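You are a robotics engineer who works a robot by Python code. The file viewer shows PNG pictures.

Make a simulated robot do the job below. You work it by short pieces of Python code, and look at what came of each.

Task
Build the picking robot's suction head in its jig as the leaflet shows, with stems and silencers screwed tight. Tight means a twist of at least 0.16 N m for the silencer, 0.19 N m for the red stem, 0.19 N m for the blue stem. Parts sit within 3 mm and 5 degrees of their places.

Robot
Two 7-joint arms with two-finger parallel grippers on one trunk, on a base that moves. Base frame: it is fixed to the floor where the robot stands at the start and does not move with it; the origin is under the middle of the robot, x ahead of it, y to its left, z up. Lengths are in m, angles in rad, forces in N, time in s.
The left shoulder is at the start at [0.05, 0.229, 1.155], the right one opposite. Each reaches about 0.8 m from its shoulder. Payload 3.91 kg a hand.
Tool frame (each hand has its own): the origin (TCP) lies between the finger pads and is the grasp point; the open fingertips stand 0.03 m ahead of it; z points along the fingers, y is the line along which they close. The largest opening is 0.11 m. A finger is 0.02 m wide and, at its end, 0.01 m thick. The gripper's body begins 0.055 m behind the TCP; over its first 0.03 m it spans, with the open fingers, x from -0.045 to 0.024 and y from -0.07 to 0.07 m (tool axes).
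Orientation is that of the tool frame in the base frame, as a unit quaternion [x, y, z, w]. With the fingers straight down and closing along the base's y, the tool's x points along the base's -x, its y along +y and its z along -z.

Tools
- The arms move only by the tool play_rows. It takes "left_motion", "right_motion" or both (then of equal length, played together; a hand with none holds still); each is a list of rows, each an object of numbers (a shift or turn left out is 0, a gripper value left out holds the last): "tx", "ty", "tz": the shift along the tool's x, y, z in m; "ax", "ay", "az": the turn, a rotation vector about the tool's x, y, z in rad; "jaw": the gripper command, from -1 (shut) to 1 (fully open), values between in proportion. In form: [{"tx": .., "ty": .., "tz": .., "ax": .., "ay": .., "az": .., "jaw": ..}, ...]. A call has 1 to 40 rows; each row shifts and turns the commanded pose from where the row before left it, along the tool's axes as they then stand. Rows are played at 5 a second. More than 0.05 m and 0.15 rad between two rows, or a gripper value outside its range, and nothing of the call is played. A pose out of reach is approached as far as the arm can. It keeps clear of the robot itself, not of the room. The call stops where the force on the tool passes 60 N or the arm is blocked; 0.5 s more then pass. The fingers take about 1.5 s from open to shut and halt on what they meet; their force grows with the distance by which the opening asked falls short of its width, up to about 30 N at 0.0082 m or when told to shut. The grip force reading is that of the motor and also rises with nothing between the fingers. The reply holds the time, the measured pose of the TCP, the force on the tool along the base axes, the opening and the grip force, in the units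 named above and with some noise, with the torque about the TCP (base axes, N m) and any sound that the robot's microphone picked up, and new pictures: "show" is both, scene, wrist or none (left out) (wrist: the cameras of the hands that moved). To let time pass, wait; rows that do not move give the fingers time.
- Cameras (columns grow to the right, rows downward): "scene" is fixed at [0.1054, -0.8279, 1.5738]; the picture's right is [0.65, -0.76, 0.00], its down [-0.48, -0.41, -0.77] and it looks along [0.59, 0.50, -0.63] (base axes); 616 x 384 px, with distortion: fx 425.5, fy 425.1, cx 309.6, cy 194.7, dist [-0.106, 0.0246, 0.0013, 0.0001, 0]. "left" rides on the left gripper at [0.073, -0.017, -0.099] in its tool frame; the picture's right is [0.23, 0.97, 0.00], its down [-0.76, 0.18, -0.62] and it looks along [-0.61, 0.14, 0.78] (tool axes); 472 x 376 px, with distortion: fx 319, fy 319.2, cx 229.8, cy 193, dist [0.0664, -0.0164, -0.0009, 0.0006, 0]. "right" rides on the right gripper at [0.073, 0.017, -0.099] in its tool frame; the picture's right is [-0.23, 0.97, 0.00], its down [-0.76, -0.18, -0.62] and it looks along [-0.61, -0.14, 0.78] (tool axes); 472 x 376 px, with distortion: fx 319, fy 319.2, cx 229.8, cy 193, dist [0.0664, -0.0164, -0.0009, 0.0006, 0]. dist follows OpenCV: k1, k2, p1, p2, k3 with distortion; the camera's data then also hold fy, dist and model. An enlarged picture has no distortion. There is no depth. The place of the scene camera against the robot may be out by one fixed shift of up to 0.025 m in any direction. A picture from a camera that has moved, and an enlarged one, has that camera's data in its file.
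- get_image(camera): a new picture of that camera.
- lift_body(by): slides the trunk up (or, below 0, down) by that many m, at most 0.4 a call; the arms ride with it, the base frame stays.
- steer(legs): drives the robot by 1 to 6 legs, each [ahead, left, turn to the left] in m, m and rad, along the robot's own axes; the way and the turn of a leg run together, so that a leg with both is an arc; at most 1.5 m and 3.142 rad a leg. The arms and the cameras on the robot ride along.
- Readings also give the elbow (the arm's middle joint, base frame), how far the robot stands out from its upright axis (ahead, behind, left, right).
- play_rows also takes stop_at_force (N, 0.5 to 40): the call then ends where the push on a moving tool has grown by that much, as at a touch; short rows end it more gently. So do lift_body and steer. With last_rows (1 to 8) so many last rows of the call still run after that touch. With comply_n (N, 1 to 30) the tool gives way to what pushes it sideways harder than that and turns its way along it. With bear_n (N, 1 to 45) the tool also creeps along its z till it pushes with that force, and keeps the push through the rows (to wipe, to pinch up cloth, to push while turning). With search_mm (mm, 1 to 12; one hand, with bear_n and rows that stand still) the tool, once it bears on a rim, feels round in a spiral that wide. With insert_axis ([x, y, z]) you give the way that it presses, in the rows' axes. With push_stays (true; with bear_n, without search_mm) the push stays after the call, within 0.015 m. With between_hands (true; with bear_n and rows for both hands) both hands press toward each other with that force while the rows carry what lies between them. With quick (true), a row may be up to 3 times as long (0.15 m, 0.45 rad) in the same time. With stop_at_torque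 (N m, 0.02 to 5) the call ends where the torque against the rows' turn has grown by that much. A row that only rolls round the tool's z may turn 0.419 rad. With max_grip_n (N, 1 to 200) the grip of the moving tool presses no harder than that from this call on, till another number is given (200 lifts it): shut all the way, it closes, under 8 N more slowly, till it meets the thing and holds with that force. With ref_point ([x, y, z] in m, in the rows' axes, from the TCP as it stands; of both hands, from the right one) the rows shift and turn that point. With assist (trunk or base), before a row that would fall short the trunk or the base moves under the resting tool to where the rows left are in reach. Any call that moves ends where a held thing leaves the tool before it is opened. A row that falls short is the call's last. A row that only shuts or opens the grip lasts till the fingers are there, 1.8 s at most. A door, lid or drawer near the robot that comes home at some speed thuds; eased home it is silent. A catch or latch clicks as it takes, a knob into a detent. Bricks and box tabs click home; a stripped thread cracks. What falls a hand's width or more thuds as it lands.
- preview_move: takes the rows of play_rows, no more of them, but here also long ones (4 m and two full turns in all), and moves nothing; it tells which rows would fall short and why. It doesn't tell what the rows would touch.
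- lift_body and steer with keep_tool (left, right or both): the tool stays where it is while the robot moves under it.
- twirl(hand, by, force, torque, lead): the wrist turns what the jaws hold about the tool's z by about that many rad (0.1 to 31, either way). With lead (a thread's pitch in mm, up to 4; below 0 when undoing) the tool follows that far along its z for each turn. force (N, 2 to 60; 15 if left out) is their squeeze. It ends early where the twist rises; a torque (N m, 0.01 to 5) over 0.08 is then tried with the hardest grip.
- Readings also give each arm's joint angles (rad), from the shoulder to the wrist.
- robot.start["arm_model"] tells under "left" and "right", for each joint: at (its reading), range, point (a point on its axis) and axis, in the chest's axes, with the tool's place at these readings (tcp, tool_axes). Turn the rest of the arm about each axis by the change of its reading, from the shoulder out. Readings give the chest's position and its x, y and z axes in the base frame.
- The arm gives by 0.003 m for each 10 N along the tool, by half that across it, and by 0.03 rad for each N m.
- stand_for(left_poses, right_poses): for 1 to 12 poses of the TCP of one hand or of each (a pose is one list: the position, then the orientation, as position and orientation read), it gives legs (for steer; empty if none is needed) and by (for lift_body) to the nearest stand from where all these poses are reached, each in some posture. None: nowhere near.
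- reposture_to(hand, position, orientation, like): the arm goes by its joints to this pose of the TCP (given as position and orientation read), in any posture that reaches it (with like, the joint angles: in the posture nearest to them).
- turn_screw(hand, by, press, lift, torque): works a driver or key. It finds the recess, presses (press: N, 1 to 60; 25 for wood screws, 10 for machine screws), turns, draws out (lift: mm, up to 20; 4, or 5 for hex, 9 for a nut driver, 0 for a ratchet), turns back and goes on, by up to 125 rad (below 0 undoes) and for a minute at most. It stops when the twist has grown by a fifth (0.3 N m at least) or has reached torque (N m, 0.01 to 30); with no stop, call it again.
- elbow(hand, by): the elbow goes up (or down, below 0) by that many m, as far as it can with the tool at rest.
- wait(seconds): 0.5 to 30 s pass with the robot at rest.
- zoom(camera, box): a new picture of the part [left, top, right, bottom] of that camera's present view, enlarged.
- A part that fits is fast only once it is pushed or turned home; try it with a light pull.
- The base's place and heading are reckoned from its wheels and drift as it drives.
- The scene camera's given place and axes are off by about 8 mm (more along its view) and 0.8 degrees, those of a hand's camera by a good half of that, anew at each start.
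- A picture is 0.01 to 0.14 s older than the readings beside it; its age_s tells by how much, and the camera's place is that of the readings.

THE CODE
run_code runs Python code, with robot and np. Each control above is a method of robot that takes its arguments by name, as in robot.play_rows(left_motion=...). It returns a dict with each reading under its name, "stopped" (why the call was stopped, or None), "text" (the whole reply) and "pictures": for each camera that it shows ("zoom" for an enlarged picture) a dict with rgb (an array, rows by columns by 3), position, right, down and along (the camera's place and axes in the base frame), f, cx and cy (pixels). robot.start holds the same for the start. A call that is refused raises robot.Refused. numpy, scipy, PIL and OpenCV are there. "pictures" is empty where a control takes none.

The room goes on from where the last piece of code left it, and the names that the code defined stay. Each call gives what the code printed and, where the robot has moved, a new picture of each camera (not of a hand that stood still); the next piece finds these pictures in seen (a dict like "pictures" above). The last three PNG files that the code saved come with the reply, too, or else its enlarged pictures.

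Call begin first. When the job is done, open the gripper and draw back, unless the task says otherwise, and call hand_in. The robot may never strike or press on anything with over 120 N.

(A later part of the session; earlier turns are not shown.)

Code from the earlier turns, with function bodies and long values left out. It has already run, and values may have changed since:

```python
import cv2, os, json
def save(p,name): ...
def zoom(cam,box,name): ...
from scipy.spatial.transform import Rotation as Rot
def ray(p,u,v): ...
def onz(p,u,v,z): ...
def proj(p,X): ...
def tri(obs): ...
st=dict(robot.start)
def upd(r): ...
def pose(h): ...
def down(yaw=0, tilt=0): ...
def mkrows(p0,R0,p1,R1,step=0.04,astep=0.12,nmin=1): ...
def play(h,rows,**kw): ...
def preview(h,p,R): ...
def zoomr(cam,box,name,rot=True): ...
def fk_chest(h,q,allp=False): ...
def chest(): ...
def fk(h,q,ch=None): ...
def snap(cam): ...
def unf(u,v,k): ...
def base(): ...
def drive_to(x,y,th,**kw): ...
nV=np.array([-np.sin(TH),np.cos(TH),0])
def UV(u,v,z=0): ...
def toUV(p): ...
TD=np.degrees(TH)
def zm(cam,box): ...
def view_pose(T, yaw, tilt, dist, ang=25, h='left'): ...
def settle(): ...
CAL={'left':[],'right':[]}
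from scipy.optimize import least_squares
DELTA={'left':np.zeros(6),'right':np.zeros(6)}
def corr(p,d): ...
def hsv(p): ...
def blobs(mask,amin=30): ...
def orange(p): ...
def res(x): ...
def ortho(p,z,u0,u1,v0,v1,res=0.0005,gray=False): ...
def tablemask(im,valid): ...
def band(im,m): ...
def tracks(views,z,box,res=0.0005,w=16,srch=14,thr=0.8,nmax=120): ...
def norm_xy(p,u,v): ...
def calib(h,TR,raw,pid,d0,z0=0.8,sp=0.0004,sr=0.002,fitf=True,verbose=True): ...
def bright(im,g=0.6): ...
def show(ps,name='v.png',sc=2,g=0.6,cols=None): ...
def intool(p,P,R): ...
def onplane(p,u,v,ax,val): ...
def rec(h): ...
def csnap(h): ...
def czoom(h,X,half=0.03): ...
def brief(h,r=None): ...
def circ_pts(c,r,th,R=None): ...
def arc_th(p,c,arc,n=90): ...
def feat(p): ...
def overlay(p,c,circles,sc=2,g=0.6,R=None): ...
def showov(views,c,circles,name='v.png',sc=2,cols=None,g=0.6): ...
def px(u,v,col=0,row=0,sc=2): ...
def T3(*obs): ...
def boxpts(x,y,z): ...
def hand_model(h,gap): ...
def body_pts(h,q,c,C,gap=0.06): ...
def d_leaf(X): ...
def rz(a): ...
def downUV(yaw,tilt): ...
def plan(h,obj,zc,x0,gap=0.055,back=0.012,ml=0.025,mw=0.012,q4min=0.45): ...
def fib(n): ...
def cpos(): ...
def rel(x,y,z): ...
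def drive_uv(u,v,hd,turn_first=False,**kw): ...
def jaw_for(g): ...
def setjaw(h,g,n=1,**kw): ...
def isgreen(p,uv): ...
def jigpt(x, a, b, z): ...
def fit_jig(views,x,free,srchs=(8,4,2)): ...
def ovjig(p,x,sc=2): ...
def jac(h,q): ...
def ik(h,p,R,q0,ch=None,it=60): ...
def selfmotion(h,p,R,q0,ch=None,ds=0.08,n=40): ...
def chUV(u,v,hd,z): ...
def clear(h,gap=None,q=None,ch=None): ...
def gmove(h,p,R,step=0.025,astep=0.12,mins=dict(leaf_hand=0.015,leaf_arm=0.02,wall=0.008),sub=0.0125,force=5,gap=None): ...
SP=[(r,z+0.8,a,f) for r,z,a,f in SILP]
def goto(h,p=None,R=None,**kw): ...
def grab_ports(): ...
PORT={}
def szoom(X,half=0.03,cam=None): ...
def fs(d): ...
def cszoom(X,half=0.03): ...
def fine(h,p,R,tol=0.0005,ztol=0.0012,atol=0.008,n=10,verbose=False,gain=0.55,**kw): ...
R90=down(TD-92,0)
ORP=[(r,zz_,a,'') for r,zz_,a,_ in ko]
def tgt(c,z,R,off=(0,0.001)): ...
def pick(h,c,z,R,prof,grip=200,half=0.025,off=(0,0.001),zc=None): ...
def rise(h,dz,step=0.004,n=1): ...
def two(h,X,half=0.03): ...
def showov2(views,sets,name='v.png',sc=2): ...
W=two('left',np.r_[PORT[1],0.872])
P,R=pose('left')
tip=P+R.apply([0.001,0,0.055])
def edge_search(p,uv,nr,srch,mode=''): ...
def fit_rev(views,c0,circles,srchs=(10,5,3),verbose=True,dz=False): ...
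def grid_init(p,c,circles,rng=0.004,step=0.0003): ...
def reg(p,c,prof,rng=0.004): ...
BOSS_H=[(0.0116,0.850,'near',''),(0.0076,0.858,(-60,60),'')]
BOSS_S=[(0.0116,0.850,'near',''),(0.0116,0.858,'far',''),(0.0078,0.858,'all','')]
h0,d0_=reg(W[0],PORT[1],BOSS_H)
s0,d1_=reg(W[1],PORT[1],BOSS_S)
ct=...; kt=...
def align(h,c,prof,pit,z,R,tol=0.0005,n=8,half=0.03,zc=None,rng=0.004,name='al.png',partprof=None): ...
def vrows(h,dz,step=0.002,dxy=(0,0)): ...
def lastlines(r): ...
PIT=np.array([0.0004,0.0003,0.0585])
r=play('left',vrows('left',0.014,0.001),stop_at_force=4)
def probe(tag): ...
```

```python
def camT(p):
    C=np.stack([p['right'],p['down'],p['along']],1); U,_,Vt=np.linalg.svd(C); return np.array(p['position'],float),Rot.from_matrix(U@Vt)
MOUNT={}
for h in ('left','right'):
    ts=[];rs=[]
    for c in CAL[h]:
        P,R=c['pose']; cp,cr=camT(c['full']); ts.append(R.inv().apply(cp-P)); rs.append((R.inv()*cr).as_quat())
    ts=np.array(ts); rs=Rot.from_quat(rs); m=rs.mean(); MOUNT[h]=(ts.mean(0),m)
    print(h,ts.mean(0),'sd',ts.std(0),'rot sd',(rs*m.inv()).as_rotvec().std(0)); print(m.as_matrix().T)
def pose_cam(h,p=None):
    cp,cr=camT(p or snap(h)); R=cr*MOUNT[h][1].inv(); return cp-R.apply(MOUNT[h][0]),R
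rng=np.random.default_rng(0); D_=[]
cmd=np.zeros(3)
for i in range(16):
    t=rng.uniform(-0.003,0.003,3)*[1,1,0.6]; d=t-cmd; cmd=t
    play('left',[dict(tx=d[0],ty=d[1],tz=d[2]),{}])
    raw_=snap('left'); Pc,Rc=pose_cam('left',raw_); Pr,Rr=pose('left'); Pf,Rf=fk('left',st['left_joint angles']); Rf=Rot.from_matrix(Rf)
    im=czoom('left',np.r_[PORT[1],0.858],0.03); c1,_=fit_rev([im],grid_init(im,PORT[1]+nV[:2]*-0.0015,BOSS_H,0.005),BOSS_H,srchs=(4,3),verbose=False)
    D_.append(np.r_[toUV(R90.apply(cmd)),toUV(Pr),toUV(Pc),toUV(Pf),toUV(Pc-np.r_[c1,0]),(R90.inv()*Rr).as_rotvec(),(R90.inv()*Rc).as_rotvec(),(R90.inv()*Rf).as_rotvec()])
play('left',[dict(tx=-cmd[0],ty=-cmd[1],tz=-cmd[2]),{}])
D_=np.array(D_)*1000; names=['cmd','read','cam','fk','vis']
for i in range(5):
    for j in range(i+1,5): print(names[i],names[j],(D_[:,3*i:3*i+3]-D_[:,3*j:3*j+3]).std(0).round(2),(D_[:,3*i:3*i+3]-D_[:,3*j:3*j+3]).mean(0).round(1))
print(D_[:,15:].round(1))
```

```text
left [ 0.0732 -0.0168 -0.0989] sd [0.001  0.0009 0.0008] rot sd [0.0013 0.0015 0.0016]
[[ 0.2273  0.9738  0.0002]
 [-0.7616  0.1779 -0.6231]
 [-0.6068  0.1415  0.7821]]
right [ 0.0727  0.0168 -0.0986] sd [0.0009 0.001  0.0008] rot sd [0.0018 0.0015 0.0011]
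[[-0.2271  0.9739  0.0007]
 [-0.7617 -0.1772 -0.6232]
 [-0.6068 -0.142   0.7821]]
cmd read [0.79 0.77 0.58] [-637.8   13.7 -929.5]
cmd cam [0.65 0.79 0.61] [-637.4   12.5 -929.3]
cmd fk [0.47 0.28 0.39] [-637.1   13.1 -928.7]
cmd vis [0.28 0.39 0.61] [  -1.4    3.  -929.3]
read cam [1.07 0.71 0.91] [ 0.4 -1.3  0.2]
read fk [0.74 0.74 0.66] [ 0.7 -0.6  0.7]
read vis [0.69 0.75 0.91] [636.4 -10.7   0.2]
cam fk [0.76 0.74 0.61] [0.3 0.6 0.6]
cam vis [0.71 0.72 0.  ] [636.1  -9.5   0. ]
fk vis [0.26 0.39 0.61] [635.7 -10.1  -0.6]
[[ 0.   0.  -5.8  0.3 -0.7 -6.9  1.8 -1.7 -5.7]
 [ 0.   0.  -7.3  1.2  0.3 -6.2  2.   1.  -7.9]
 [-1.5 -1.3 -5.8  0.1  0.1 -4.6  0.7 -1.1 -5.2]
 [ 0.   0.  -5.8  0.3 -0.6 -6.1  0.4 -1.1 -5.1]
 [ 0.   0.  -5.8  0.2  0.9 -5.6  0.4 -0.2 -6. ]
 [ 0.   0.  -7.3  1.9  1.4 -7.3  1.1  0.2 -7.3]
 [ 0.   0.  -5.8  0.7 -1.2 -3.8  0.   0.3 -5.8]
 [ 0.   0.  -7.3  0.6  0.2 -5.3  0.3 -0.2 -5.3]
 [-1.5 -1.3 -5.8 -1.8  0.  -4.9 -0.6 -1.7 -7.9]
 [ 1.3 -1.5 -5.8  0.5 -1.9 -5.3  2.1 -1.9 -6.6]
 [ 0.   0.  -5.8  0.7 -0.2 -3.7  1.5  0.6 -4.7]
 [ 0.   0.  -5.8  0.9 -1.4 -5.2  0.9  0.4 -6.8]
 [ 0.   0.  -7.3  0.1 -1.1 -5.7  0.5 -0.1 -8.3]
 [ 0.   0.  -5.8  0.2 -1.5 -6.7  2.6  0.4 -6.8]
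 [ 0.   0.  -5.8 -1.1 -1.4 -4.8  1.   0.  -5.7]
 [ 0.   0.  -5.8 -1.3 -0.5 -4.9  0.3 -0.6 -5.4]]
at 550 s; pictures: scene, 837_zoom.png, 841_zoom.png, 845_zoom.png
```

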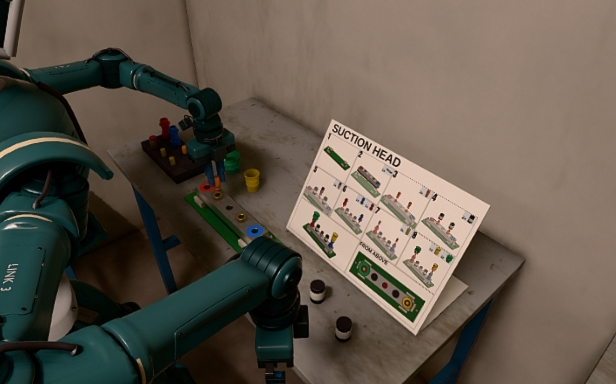

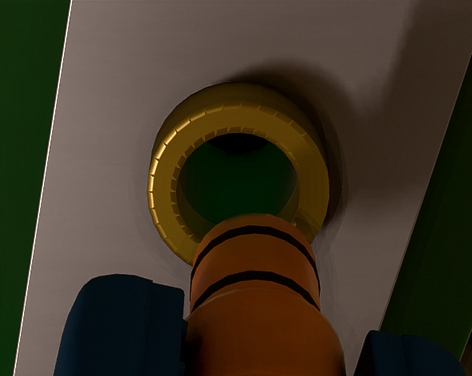

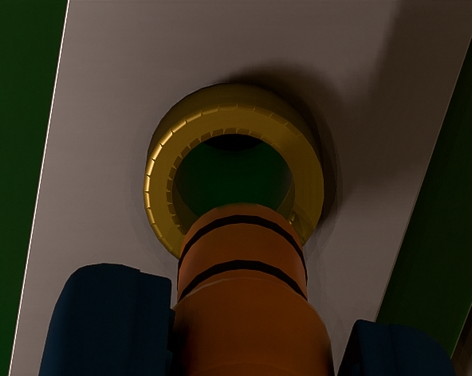

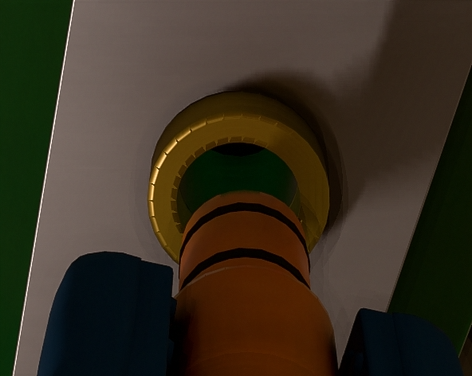

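```python
FKOFF={'left':UV(0.00055,0.0,0.00065),'right':np.zeros(3)}
def pose(h):
    P,R=fk(h,st[h+'_joint angles']); Pr=np.array(st[h+'_position']); P=P+FKOFF[h]
    return 0.88*P+0.12*Pr, Rot.concatenate([Rot.from_matrix(R),Rot.from_quat(st[h+'_orientation'])]).mean()
def refix(h,p):
    P,R=pose(h); Pc,Rc=pose_cam(h,p)
    if np.linalg.norm(P-Pc)>0.005: print('stale pose?',P-Pc); return corr(p,DELTA[h])
    q=dict(p); q['position']=P+R.apply(MOUNT[h][0]); C=(R*MOUNT[h][1]).as_matrix(); q['right'],q['down'],q['along']=C.T
    return corr(q,DELTA[h])
def csnap(h): return refix(h,snap(h))
def czoom(h,X,half=0.03):
    p=csnap(h); u,v=proj(p,X); d=(np.array(X)-p['position'])@p['along']; w=max(half/d*319,20); hh=w*376/472
    l,t=np.clip(u-w,0,472-2*w),np.clip(v-hh,0,376-2*hh)
    return refix(h,zm(h,[l,t,l+2*w,t+2*hh]))
def align(h,c,prof,pit,z,R,tol=0.0004,n=7,half=0.03,zc=None,rng=0.004,name='al.png'):
    c=np.array(c[:2]); pit=np.array(pit)
    for i in range(n+1):
        settle(); P,Rr=pose(h); im=czoom(h,np.r_[c,zc or prof[0][1]+0.008],half)
        c1,_=fit_rev([im],grid_init(im,c,prof,rng),prof,srchs=(4,3),verbose=False); rs=fit_rev.res
        part=P+Rr.apply(pit); e=np.r_[c1-part[:2],z-P[2]]; a=(Rr.inv()*R).as_rotvec()
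        print('  port',toUV(np.r_[c1,0])[:2],'res %.2f'%rs,'err mm',(toUV(e)*1000).round(1),'mrad',(a*1000).round(0))
        if i==n or (np.linalg.norm(e[:2])<tol and abs(e[2])<0.0015 and np.linalg.norm(a[:2])<0.01): break
        a=a*(0.8 if np.linalg.norm(a[:2])>0.006 else 0)*[1,1,0]
        R1=Rr*Rot.from_rotvec(a); P1=part+e*0.9-R1.apply(pit)
        r=play(h,mkrows(P,Rr,P1,R1,0.005,0.05),stop_at_force=5)
        if r['stopped']: print(r['stopped']); break
    showov2([im,cszoom(np.r_[c,zc or prof[0][1]+0.008],half*1.35)],[(c1,prof)],name)
    return c1,e
settle(); W=two('left',np.r_[PORT[1],0.872]); P,R=pose('left')
h0,d0_=reg(W[0],PORT[1],BOSS_H); s0,d1_=reg(W[1],PORT[1],BOSS_S); print(toUV(d0_),toUV(d1_))
ct,kt=fit_rev([h0,s0],P+R.apply([0.0004,0.0003,0.05])+d0_,[(0.0077,P[2]-0.053,(-60,60),'dz'),(0.0077,P[2]-0.041,(-50,50),'dz')],srchs=(14,8,5))
pit=R.inv().apply(np.r_[ct,kt[0][1]]-d0_-P); print('in tool',pit); PIT=pit+[0,0,0.0055]
c1,e=align('left',PORT[1],BOSS_H,PIT,0.921,R90)
```

```text
[-0.0003  0.0024  0.    ] [0.0005 0.0012 0.    ]
axis uv [ 0.6377 -0.0116] circles [(0.0077, 0.8776), (0.0077, 0.8896)] med res 0.37
in tool [0.0003 0.0006 0.0525]
  port [ 0.636  -0.0109] res 0.79 err mm [-2.   3.1 -9.1] mrad [-0.  0.  5.]
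  port [ 0.6363 -0.0105] res 0.98 err mm [ 0.   0.3 -0.8] mrad [-1. -0.  6.]
at 552 s; pictures: scene, left, al.png
```

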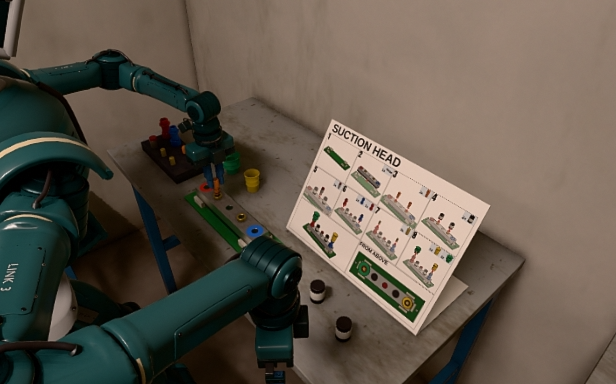

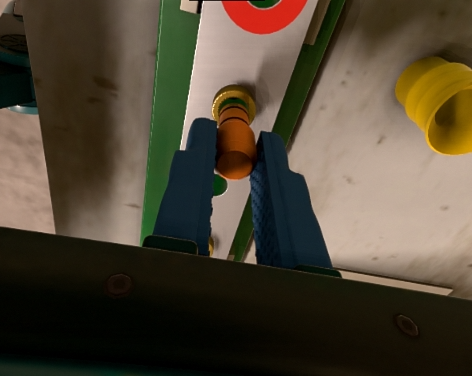

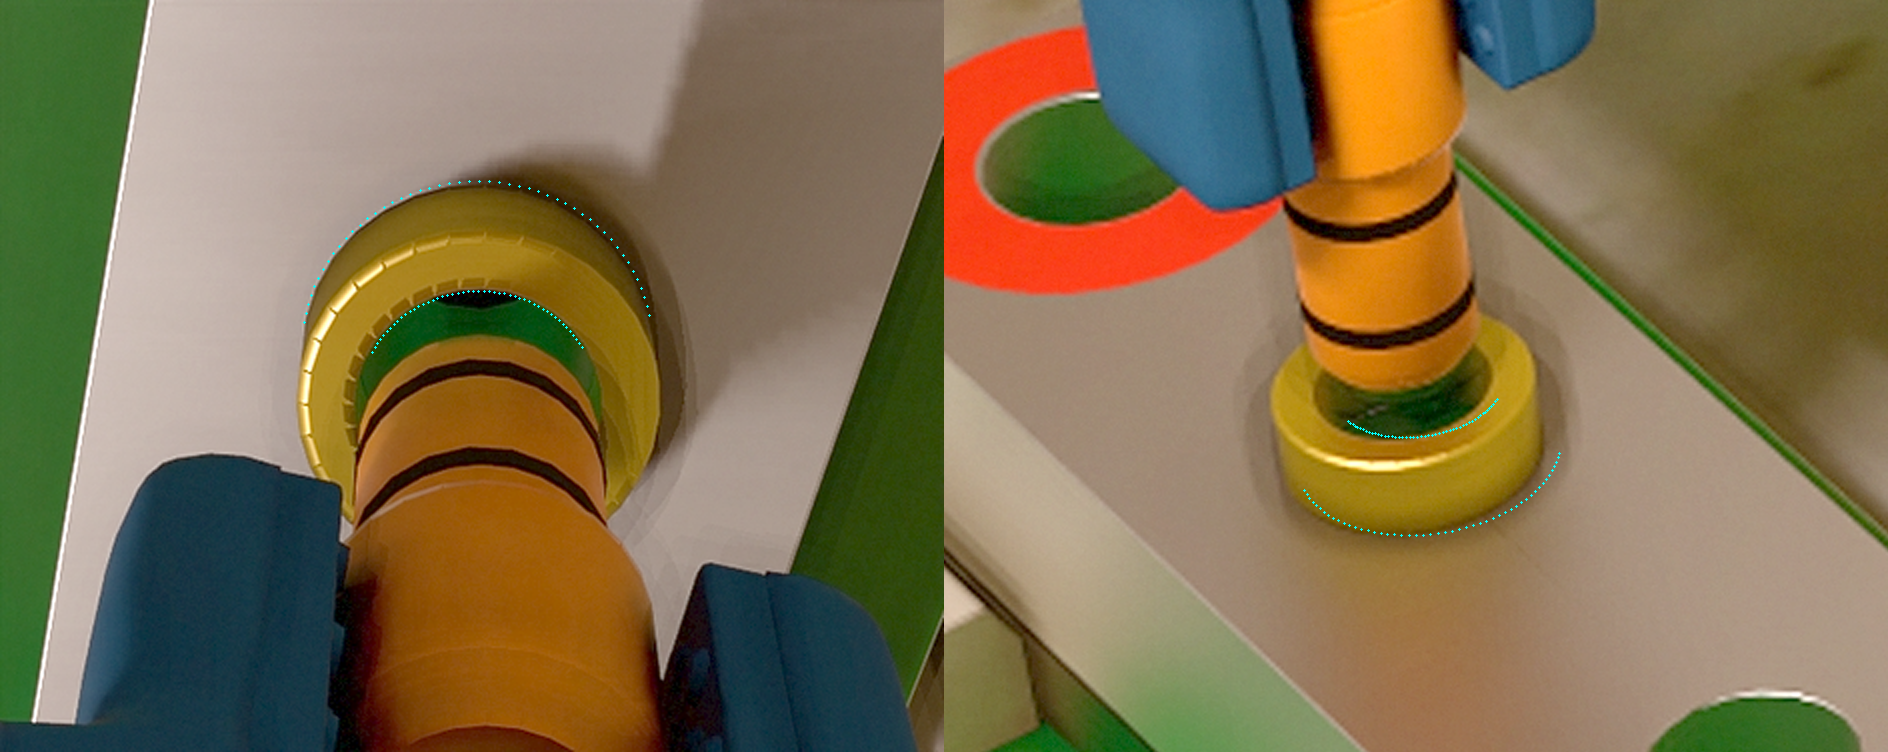

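```python
def mini(h,r=None):
    P,R=pose(h); print('   uvz',toUV(P).round(4),'F',toUV(np.array(st[h+'_ft_force'])).round(1),'T',toUV(np.array(st[h+'_torque'])).round(2),'gap',st[h+'_finger_gap'],lastlines(r) if r else '')
r=play('left',vrows('left',0.032,0.001),stop_at_force=6); mini('left',r)
```

```text
uvz [ 0.6355 -0.0103  0.9005] F [ 0.3 -1.   0.5] T [-0.02 -0.    0.02] gap 0.0175 stopped in row 24 (left hand): the force on the tool changed by as much as was asked; the commanded pose now lies on the row's line, as far along as the tool got
at 557 s; pictures: scene, left
```

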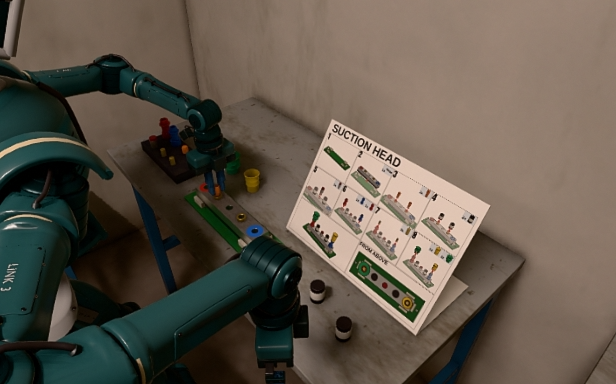

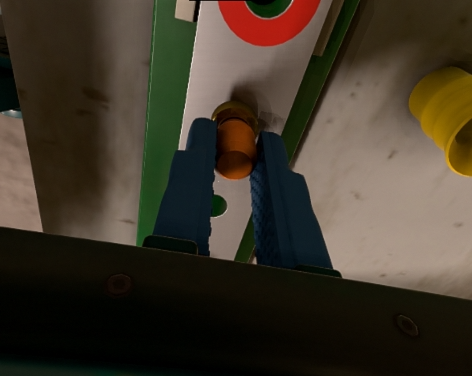

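```python
for i in range(8):
    r=play('left',vrows('left',0.002,0.001)+[{},{}],stop_at_force=20); mini('left',r)
    if r['stopped'] or st['left_ft_force'][2]>20: break
showov2(two('left',np.r_[PORT[1],0.866]),[])
```

```text
uvz [ 0.6349 -0.0111  0.9004] F [-1.8 -1.8  4.6] T [-0.07  0.1   0.  ] gap 0.0175 
   uvz [ 0.6355 -0.0113  0.8994] F [-2.1 -0.   7.4] T [0.04 0.1  0.01] gap 0.0175 
   uvz [ 0.6353 -0.011   0.8987] F [-1.9  0.1  9.1] T [ 0.    0.1  -0.02] gap 0.0175 
   uvz [ 0.6362 -0.011   0.8963] F [-1.1  0.8  8.6] T [-0.01  0.09  0.01] gap 0.0175 
   uvz [ 0.6359 -0.0109  0.8942] F [-0.9  1.4  7.5] T [ 0.03  0.06 -0.01] gap 0.0175 
   uvz [ 0.6363 -0.0108  0.8919] F [-2.9 -1.3  7.4] T [-0.04  0.15  0.03] gap 0.0175 heard: snap
   uvz [ 0.6354 -0.011   0.8905] F [-0.9  0.4 10.8] T [0.02 0.14 0.  ] gap 0.0175 
   uvz [ 0.6358 -0.0107  0.8905] F [-2.4  2.5 13.9] T [-0.03  0.16  0.  ] gap 0.0175
at 567 s; pictures: scene, left, v.png
```

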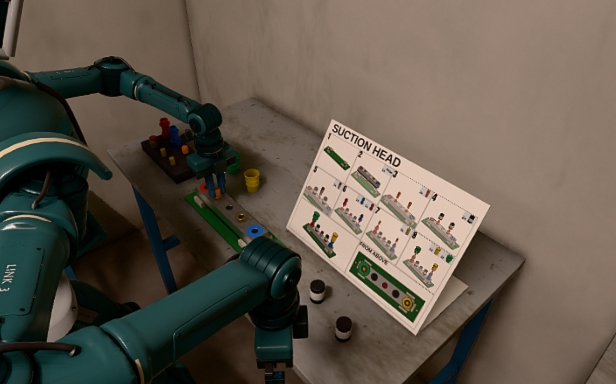

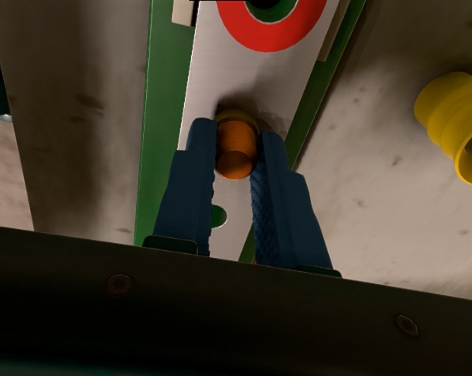

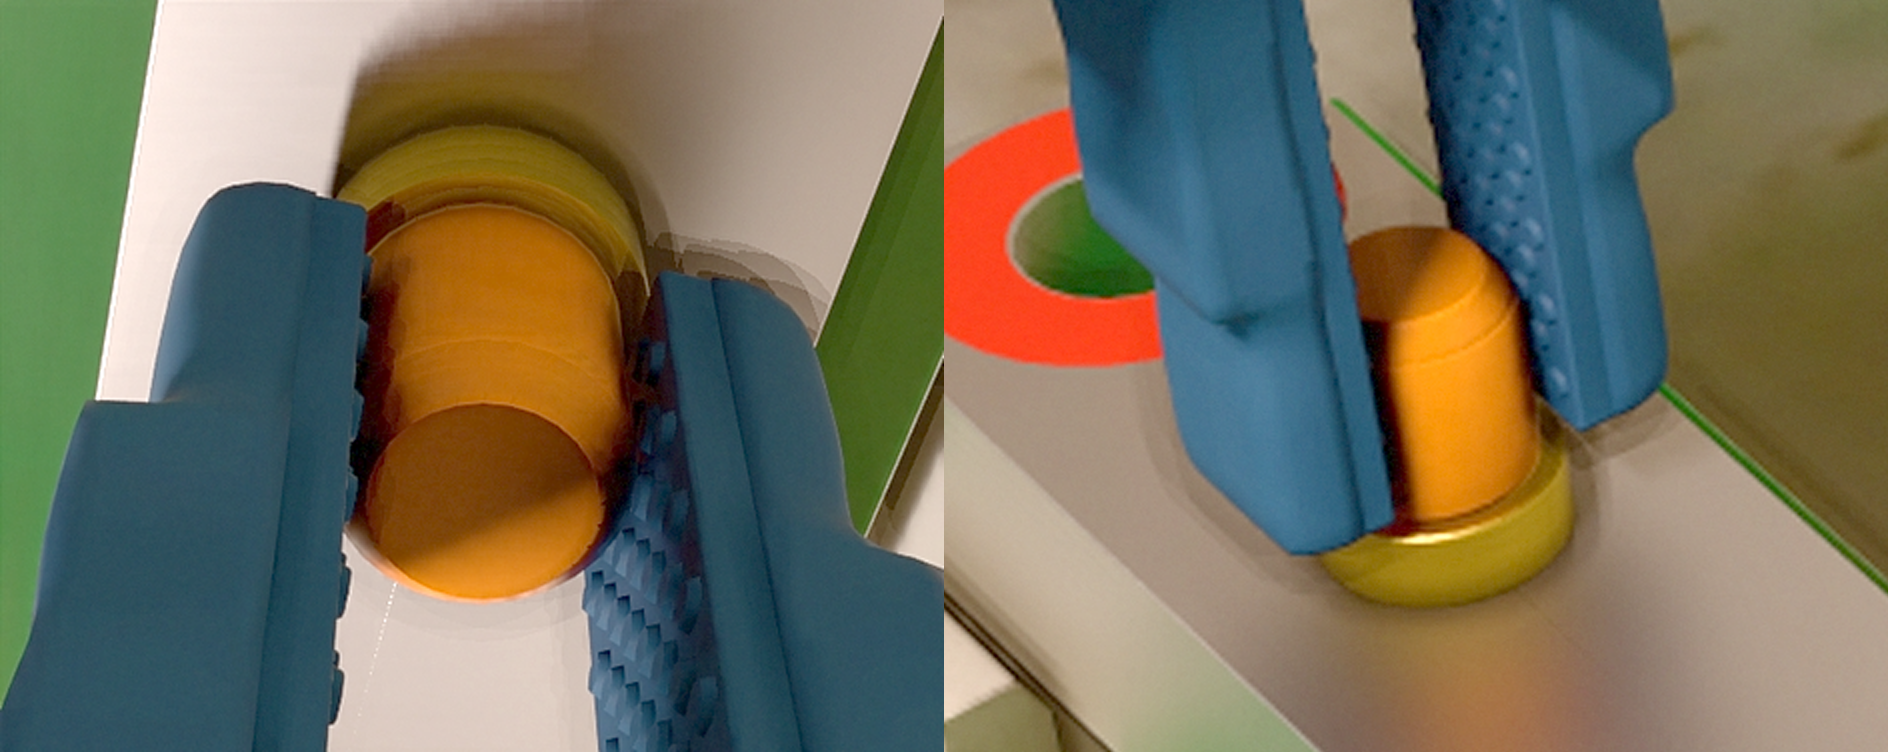

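```python
def Fz(h): return st[h+'_ft_force'][2]
def unload(h,target=0.0,n=8):
    for i in range(n):
        upd(robot.wait(seconds=0.5)); F=np.array(st[h+'_ft_force']); d=(F[2]-target)*0.00035
        if abs(F[2]-target)<1.2: break
        play(h,vrows(h,-float(np.clip(d,-0.004,0.004)),0.002))
    mini(h)
def release(h,gap,up=0.05):
    setjaw(h,gap); settle(); mini(h); goto(h,pose(h)[0]+[0,0,up],step=0.008,quiet=True,stop_at_force=5)
unload('left',0); unload('left',-3.5,n=3); unload('left',0)
release('left',0.035,0.06)
O2=UV(0.695,0.2724)
goto('left',UV(0.69,0.2,0.95),R90,step=0.03,quiet=True); goto('left',O2+[0,0,0.95],R90,quiet=True); goto('left',O2+[0,0,0.89],R90,step=0.015,stop_at_force=5); settle()
z=czoom('left',O2+[0,0,0.84],0.025); c,_=fit_rev([z],grid_init(z,O2,ORP),ORP,srchs=(5,3))
GO=pick('left',c,0.8635,R90,ORP,off=(0,0.0005))
rise('left',0.05,n=2)
```

```text
uvz [ 0.6361 -0.0106  0.8906] F [-1.  -3.8 -0.5] T [-0.06  0.09 -0.01] gap 0.0175 
   uvz [ 0.6362 -0.0117  0.8912] F [-0.  -0.6 -2.6] T [-0.1   0.05  0.02] gap 0.0175 
   uvz [ 0.6366 -0.0111  0.8912] F [-0.3 -0.6  0.5] T [-0.06  0.07 -0.01] gap 0.0175 
   uvz [ 0.6367 -0.0114  0.8912] F [ 0.5  0.1 -0.3] T [-0.04  0.02  0.02] gap 0.0346 
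l t 583.0 uvz [0.6955 0.2739 0.8898] z [ 0.002  0.003 -1.   ] yaw -92.4 F [-0.1  0.6  0.4] T [ 0.   -0.01 -0.01] gap 0.0346 gf 0.1 q [ 1.3   0.93 -1.59  1.5   1.42 -1.33 -1.03] el [0.44 0.41 1.15] 
axis uv [0.6965 0.271 ] circles [(0.0096, 0.8476), (0.0096, 0.8305)] med res 0.42
(1, array([-0.3,  0.1,  0.2]), array([ 1. , -3.7,  3.3]))
before grip, in tool [-0.0012  0.0005  0.0218]
l t 587.0 uvz [0.6961 0.2714 0.8631] z [-0.005 -0.003 -1.   ] yaw -91.8 F [-0.3  1.5  0.3] T [-0.07 -0.02 -0.01] gap 0.0177 gf 29.9 q [ 1.25  0.9  -1.59  1.45  1.41 -1.28 -1.03] el [0.44 0.41 1.14] 
after grip, in tool [-0.0013  0.0007  0.0216]
l t 588.8 uvz [0.6966 0.2707 0.8891] z [-0.003 -0.003 -1.   ] yaw -91.8 F [-0.4 -0.2 -0.1] T [-0.01 -0.01  0.  ] gap 0.0177 gf 30.3 q [ 1.29  0.92 -1.57  1.49  1.42 -1.34 -1.02] el [0.44 0.42 1.15] 
l t 590.3 uvz [0.6952 0.271  0.9125] z [-0.004 -0.004 -1.   ] yaw -91.8 F [-0.5 -0.1  0.1] T [-0.02 -0.02 -0.04] gap 0.0177 gf 30.4 q [ 1.35  0.94 -1.58  1.53  1.45 -1.38 -1.01] el [0.44 0.42 1.16]
at 590 s; pictures: scene, left, pick.png
```

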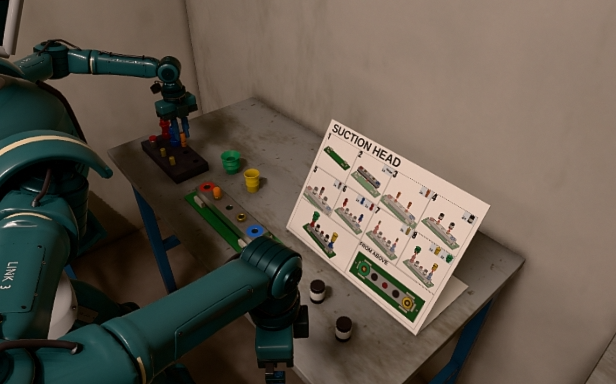

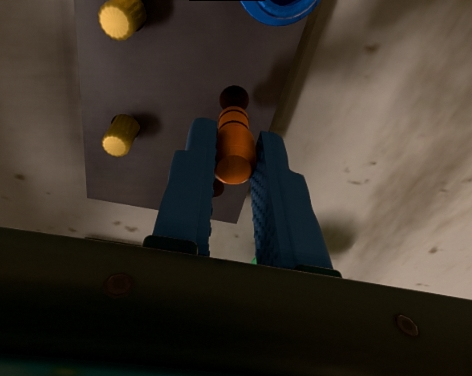

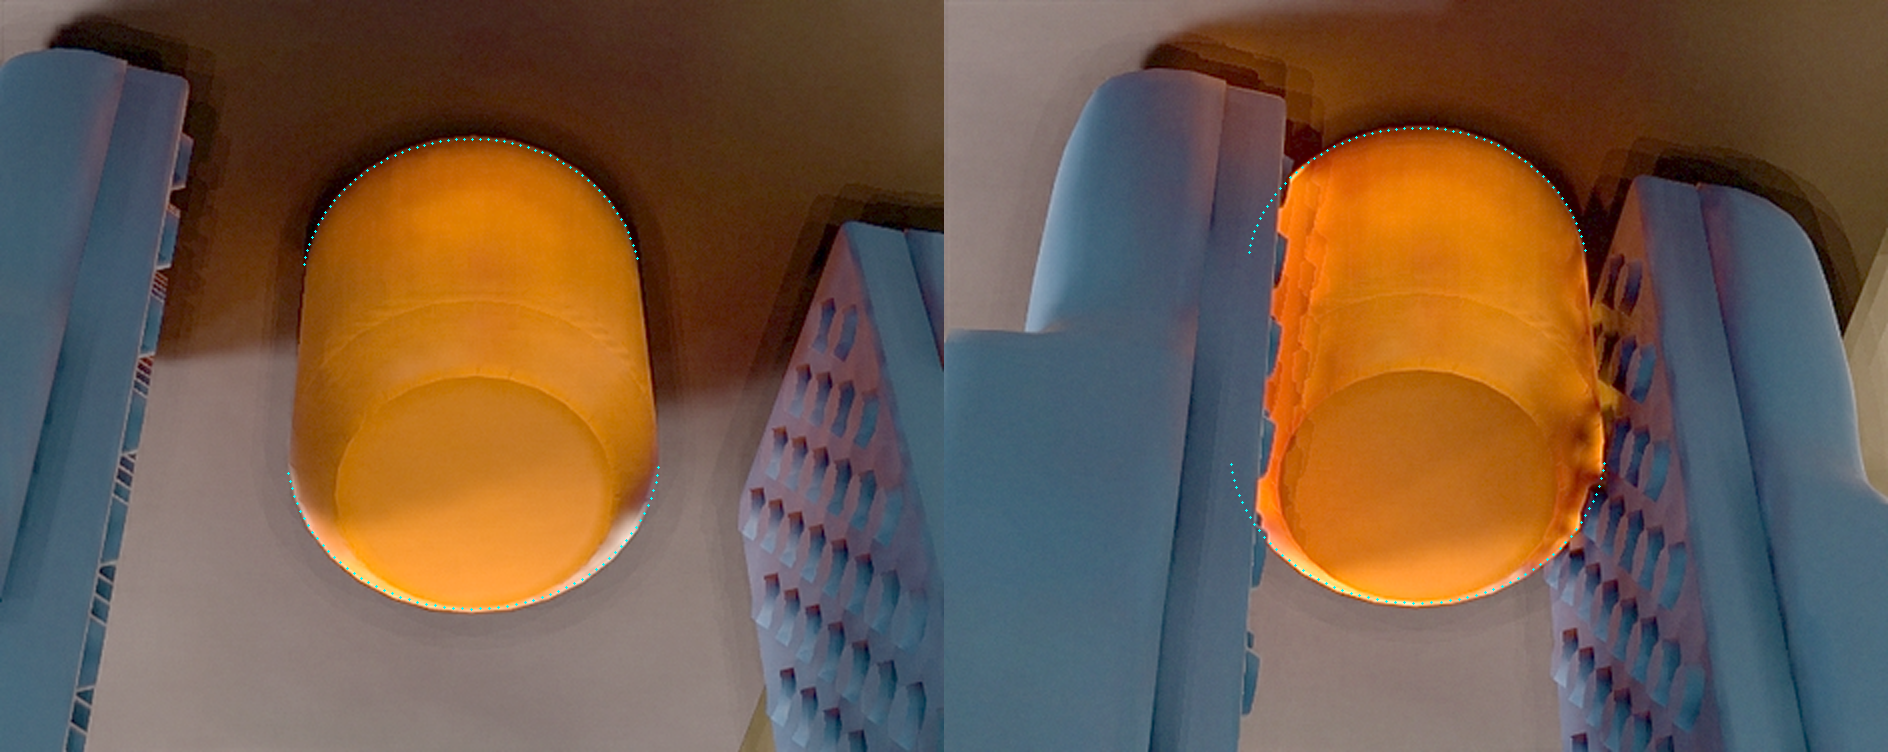

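```python
goto('left',UV(0.69,0.26,0.97),R90,step=0.02,quiet=True)
goto('left',np.r_[PORT[3],0.97],R90,step=0.03,quiet=True)
goto('left',np.r_[PORT[3],0.93],R90,step=0.01); settle()
W=two('left',np.r_[PORT[3],0.872]); P,R=pose('left')
h0,d0_=reg(W[0],PORT[3],BOSS_H); s0,d1_=reg(W[1],PORT[3],BOSS_S); print(toUV(d0_),toUV(d1_))
ct,kt=fit_rev([h0,s0],P+R.apply([-0.001,0.0005,0.05])+d0_,[(0.0077,P[2]-0.052,(-60,60),'dz'),(0.0077,P[2]-0.040,(-50,50),'dz')],srchs=(14,8,5))
pit=R.inv().apply(np.r_[ct,kt[0][1]]-d0_-P); print('in tool',pit); PIT=pit+[0,0,0.0055]
showov2([h0,s0],[(PORT[3],BOSS_H),(ct,kt)])
c1,e=align('left',PORT[3],BOSS_H,PIT,0.9205,R90)
```

```text
l t 596.0 uvz [ 0.6319 -0.1217  0.9302] z [-0.005 -0.003 -1.   ] yaw -91.8 F [-0.3 -0.3 -0.4] T [ 0.03 -0.02 -0.01] gap 0.0177 gf 30.2 q [ 1.38  0.02 -1.61  1.39  1.4  -1.49 -0.23] el [0.55 0.17 1.15] 
[-0.0014  0.0003  0.    ] [0.0005 0.0006 0.    ]
axis uv [ 0.6303 -0.1221] circles [(0.0077, 0.8796), (0.0077, 0.8916)] med res 0.46
in tool [-0.0007  0.0007  0.0507]
  port [ 0.6329 -0.122 ] res 0.82 err mm [ 1.2  0.3 -9.8] mrad [-5.  2.  3.]
  port [ 0.6332 -0.1222] res 0.76 err mm [ 0.2 -0.7 -1.2] mrad [-4.  2.  3.]
  port [ 0.6323 -0.1227] res 0.89 err mm [0.3 0.3 0.4] mrad [-6.  3.  3.]
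  port [ 0.6327 -0.1223] res 0.80 err mm [-0.7  0.3  0.2] mrad [ 2. -0.  3.]
  port [ 0.6333 -0.1226] res 0.81 err mm [ 0.  -0.6 -1.2] mrad [3. 1. 4.]
  port [ 0.633  -0.1224] res 0.90 err mm [-0.   1.1  0.3] mrad [ 3. -0.  3.]
  port [ 0.6327 -0.1218] res 0.91 err mm [-0.  -0.3  0.9] mrad [ 2. -0.  4.]
at 604 s; pictures: scene, left, v.png, al.png
```

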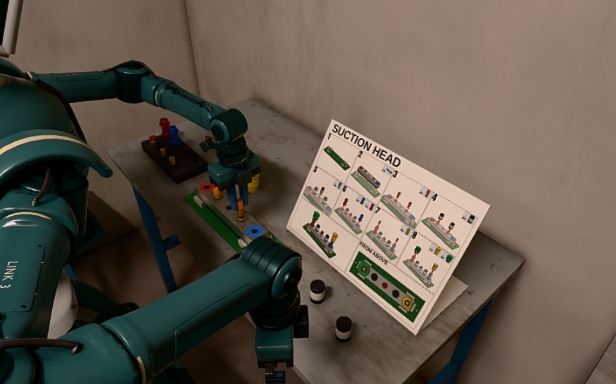

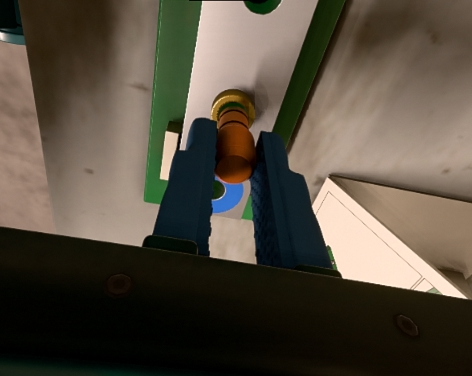

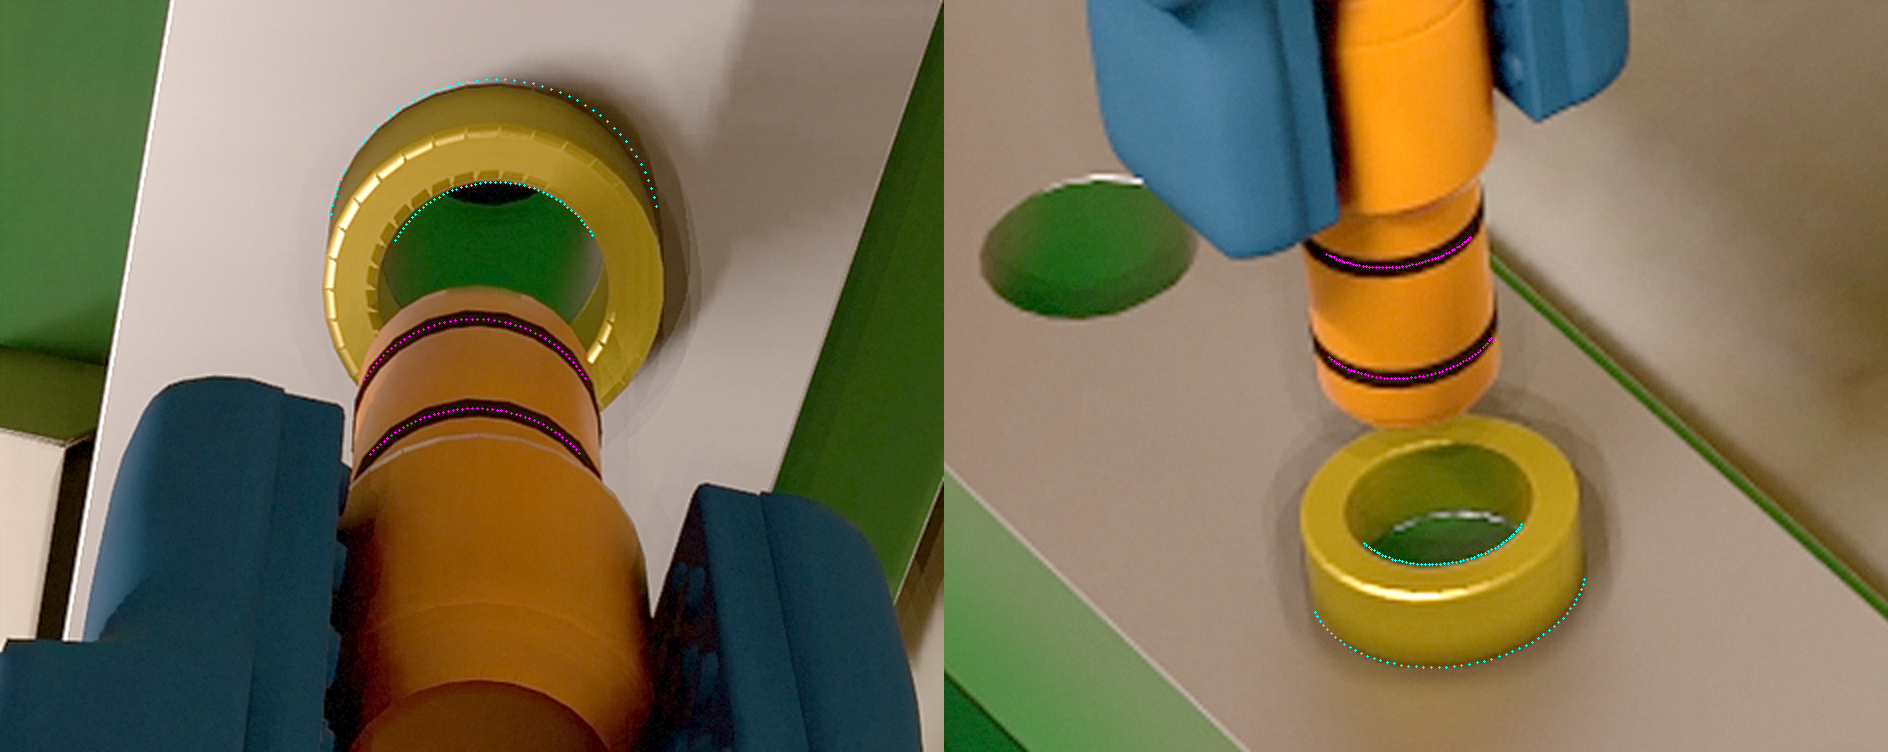

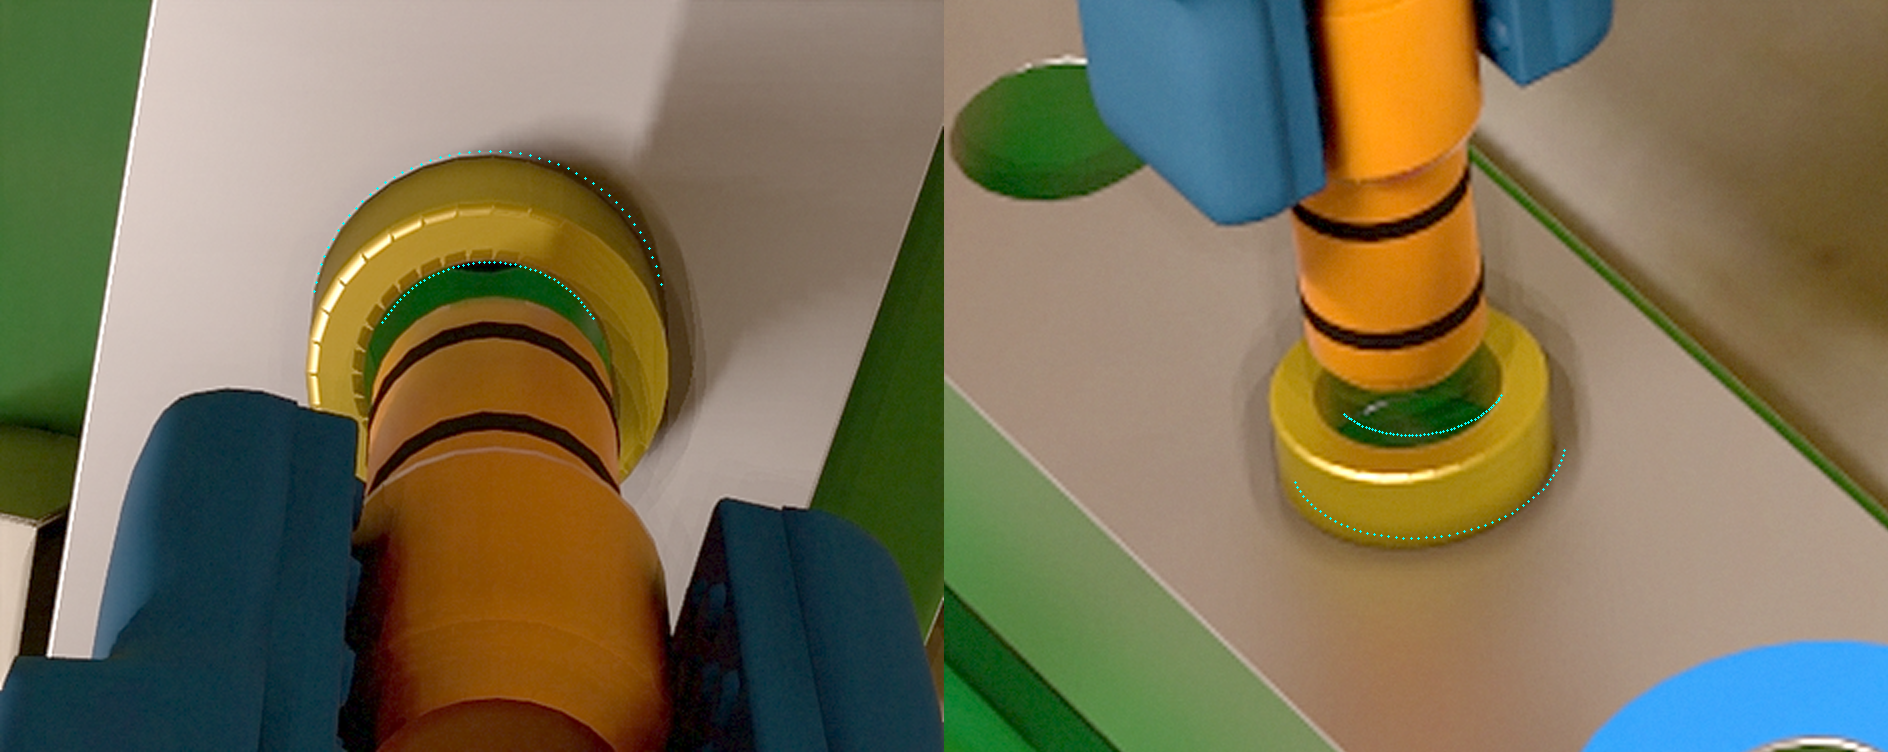

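```python
def press(h,fmax=16,nmax=14,step=0.002):
    for i in range(nmax):
        r=play(h,vrows(h,step,0.001)+[{},{},{}],stop_at_force=fmax+6); mini(h,r)
        if r['stopped'] or Fz(h)>fmax: break
r=play('left',vrows('left',0.03,0.001),stop_at_force=6); mini('left',r)
if pose('left')[0][2]<0.905:
    press('left',14)
    showov2(two('left',np.r_[PORT[3],0.866]),[])
```

```text
uvz [ 0.6322 -0.1212  0.8988] F [-0.8  0.2 -0.5] T [-0.03  0.04 -0.02] gap 0.0177 stopped in row 26 (left hand): the force on the tool changed by as much as was asked; the commanded pose now lies on the row's line, as far along as the tool got
   uvz [ 0.6326 -0.1215  0.8992] F [-2.  -1.   4.1] T [-0.04  0.07 -0.03] gap 0.0177 
   uvz [ 0.6317 -0.1218  0.8992] F [-0.8  0.6  8.3] T [0.03 0.03 0.01] gap 0.0177 
   uvz [ 0.631  -0.1224  0.8986] F [-0.5  0.9 11. ] T [ 0.01  0.06 -0.01] gap 0.0177 
   uvz [ 0.6316 -0.1223  0.8951] F [-0.7  1.5  8. ] T [ 0.03  0.07 -0.03] gap 0.0177 
   uvz [ 0.6317 -0.1212  0.8928] F [-1.4 -0.3  7.3] T [-0.04  0.03  0.01] gap 0.0177 
   uvz [ 0.6318 -0.1218  0.8911] F [-1.1 -0.3  8.8] T [-0.02  0.05 -0.02] gap 0.0177 heard: snap
   uvz [ 0.6311 -0.1223  0.8906] F [-2.1  0.1 12.3] T [-0.03  0.11 -0.04] gap 0.0177 
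   uvz [ 0.6317 -0.121   0.8894] F [-2.5  2.3 17.4] T [0.06 0.11 0.01] gap 0.0177
at 620 s; pictures: scene, left, v.png
```

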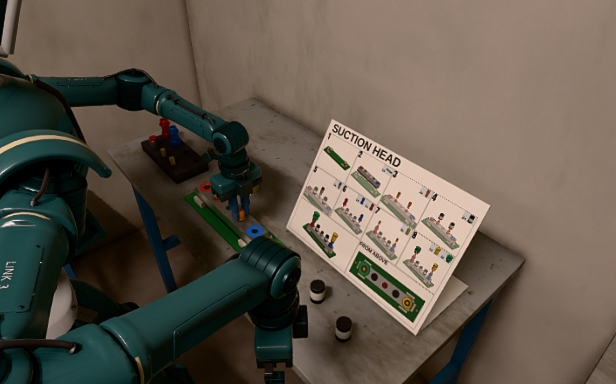

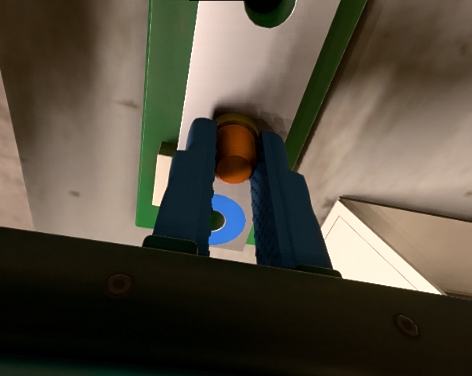

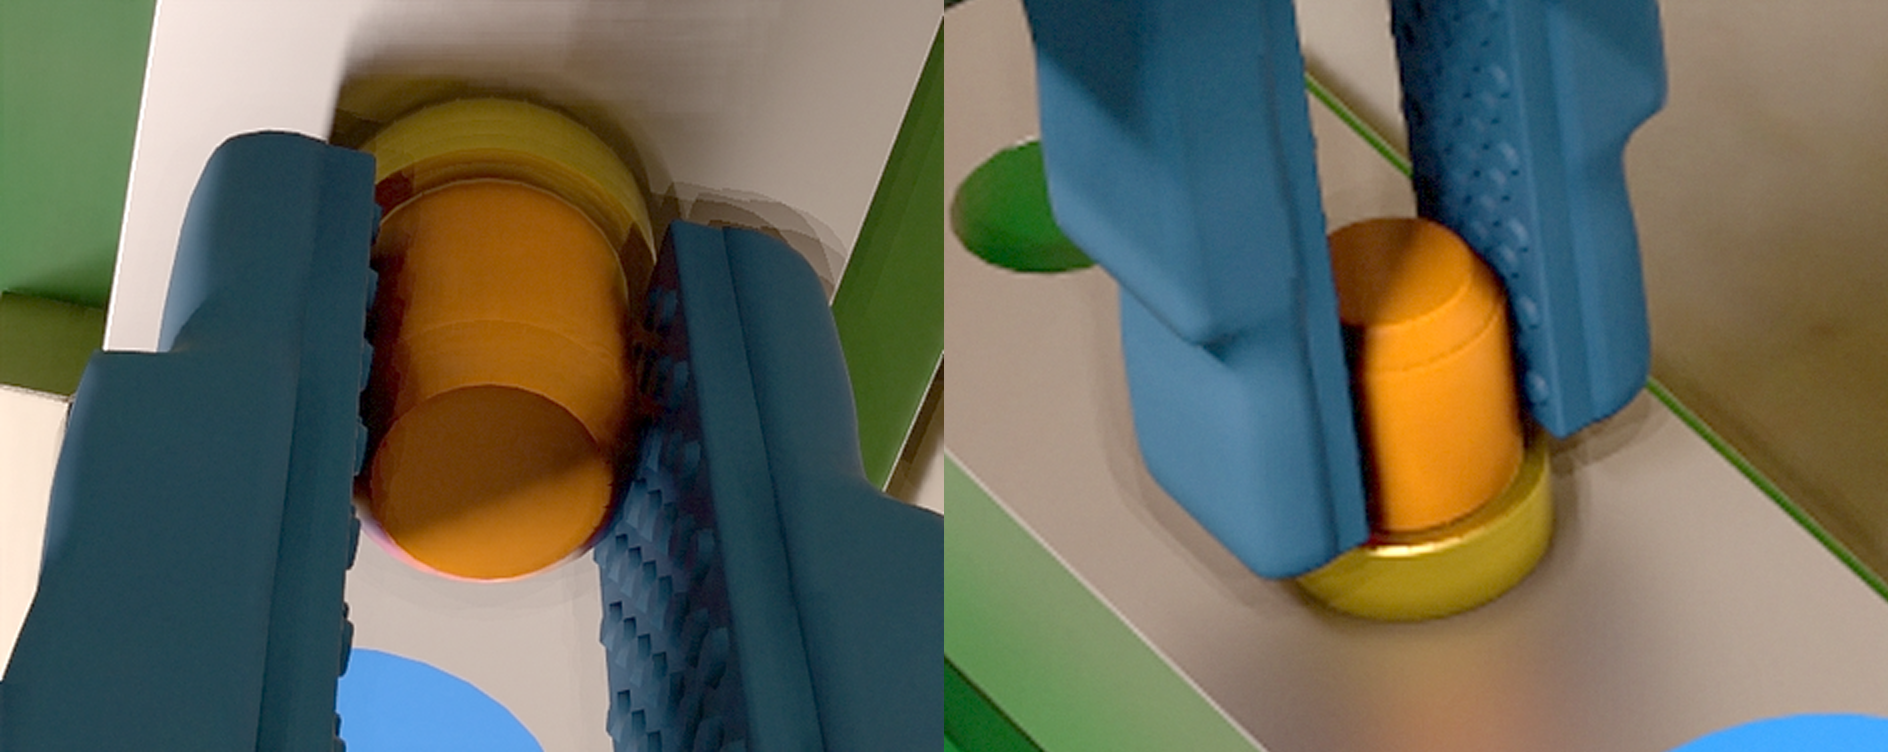

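```python
unload('left',0); unload('left',-3.5,n=3); unload('left',0)
release('left',0.035,0.07)
goto('left',UV(0.62,0.28,1.03),down(TD-60,0))
dd=[]
def logoff(h): 
    P,R=fk(h,st[h+'_joint angles']); dd.append(np.array(st[h+'_position'])-P); dd.append(pose_cam(h)[0]-P)
Rr90=down(TD-92,0); S2p=UV(0.62,-0.405)
goto('right',UV(0.55,-0.45,1.0),down(TD-40,0),jaw=jaw_for(0.06)); logoff('right')
SV=[]
for pp,yaw in ((UV(0.585,-0.385,0.94),-30),(UV(0.64,-0.40,0.93),-170),(UV(0.625,-0.39,0.93),-92)):
    goto('right',pp,down(TD+yaw,0)); settle(); logoff('right'); SV.append(czoom('right',S2p+[0,0,0.825],0.05))
print(np.array(dd)*1000,toUV(np.mean(dd,0)))
c=grid_init(SV[2],S2p,SP,0.015,0.0006)
c,k=fit_rev(SV,c,SP,srchs=(10,5,3),dz=True); showov(SV,c,k,cols=2)
```

```text
uvz [ 0.6318 -0.1218  0.8913] F [-0.8 -0.9 -0.8] T [-0.05  0.02  0.  ] gap 0.0177 
   uvz [ 0.6318 -0.1219  0.8912] F [ 0.5  0.3 -3. ] T [-0.03 -0.   -0.03] gap 0.0177 
   uvz [ 0.6313 -0.122   0.8913] F [-1.8 -1.8 -1. ] T [-0.02  0.06  0.01] gap 0.0177 
   uvz [ 0.6314 -0.1219  0.8913] F [ 0.  -0.2  0.2] T [ 0.02 -0.01  0.  ] gap 0.0347 
l t 634.2 uvz [0.6203 0.2801 1.0274] z [ 0.001 -0.001 -1.   ] yaw -60.2 F [ 0.6 -0.6  1.1] T [-0.02 -0.02 -0.02] gap 0.0347 gf 0.0 q [ 1.46  1.19 -1.41  1.91  1.55 -1.64 -0.34] el [0.38 0.46 1.2 ] 
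r t 636.0 uvz [ 0.5501 -0.4501  1.0005] z [ 0.004 -0.001 -1.   ] yaw -39.9 F [ 0.2 -0.7  0. ] T [ 0.01  0.02 -0.04] gap 0.0598 gf 0.1 q [ 1.21  1.54 -1.26  2.08 -1.61  1.53 -1.9 ] el [ 0.28 -0.59  1.2 ] 
r t 637.1 uvz [ 0.5835 -0.3843  0.94  ] z [-0.002 -0.002 -1.   ] yaw -30.4 F [-0.2 -0.5  0.2] T [-0.    0.02  0.  ] gap 0.0598 gf 0.1 q [ 1.13  1.28 -1.32  2.03 -1.76  1.47 -1.87] el [ 0.35 -0.57  1.17] 
r t 642.1 uvz [ 0.6413 -0.3998  0.9295] z [-0.007  0.004 -1.   ] yaw -170.0 F [-0.6 -0.7  0.7] T [-0.01 -0.01  0.  ] gap 0.0598 gf 0.1 q [ 1.1   1.15 -1.26  1.76 -1.77  1.48  0.43] el [ 0.39 -0.55  1.15] 
r t 645.4 uvz [ 0.6252 -0.3903  0.9304] z [ 0.005  0.004 -1.   ] yaw -91.8 F [-0.  -1.2  0.4] T [-0.02 -0.    0.01] gap 0.0598 gf 0.1 q [ 1.1   1.18 -1.29  1.85 -1.78  1.46 -0.88] el [ 0.38 -0.56  1.16] 
[[ 0.1661 -0.3687  0.13  ]
 [-1.4059  0.8459  0.0375]
 [-0.1784  0.1282  2.5135]
 [ 0.6499 -0.9239  1.0955]
 [ 0.2956 -0.6442 -0.2666]
 [ 0.7484 -0.2361  0.5446]
 [-0.6038 -0.0847  0.1003]
 [ 0.2513  0.4195  1.265 ]] [ 0.     -0.0001  0.0007]
axis uv [ 0.6299 -0.3977] circles [(0.0154, 0.7994), (0.0156, 0.8116), (0.0155, 0.8335), (0.015, 0.8449)] med res 0.86
at 646 s; pictures: scene, right, left, v.png
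```

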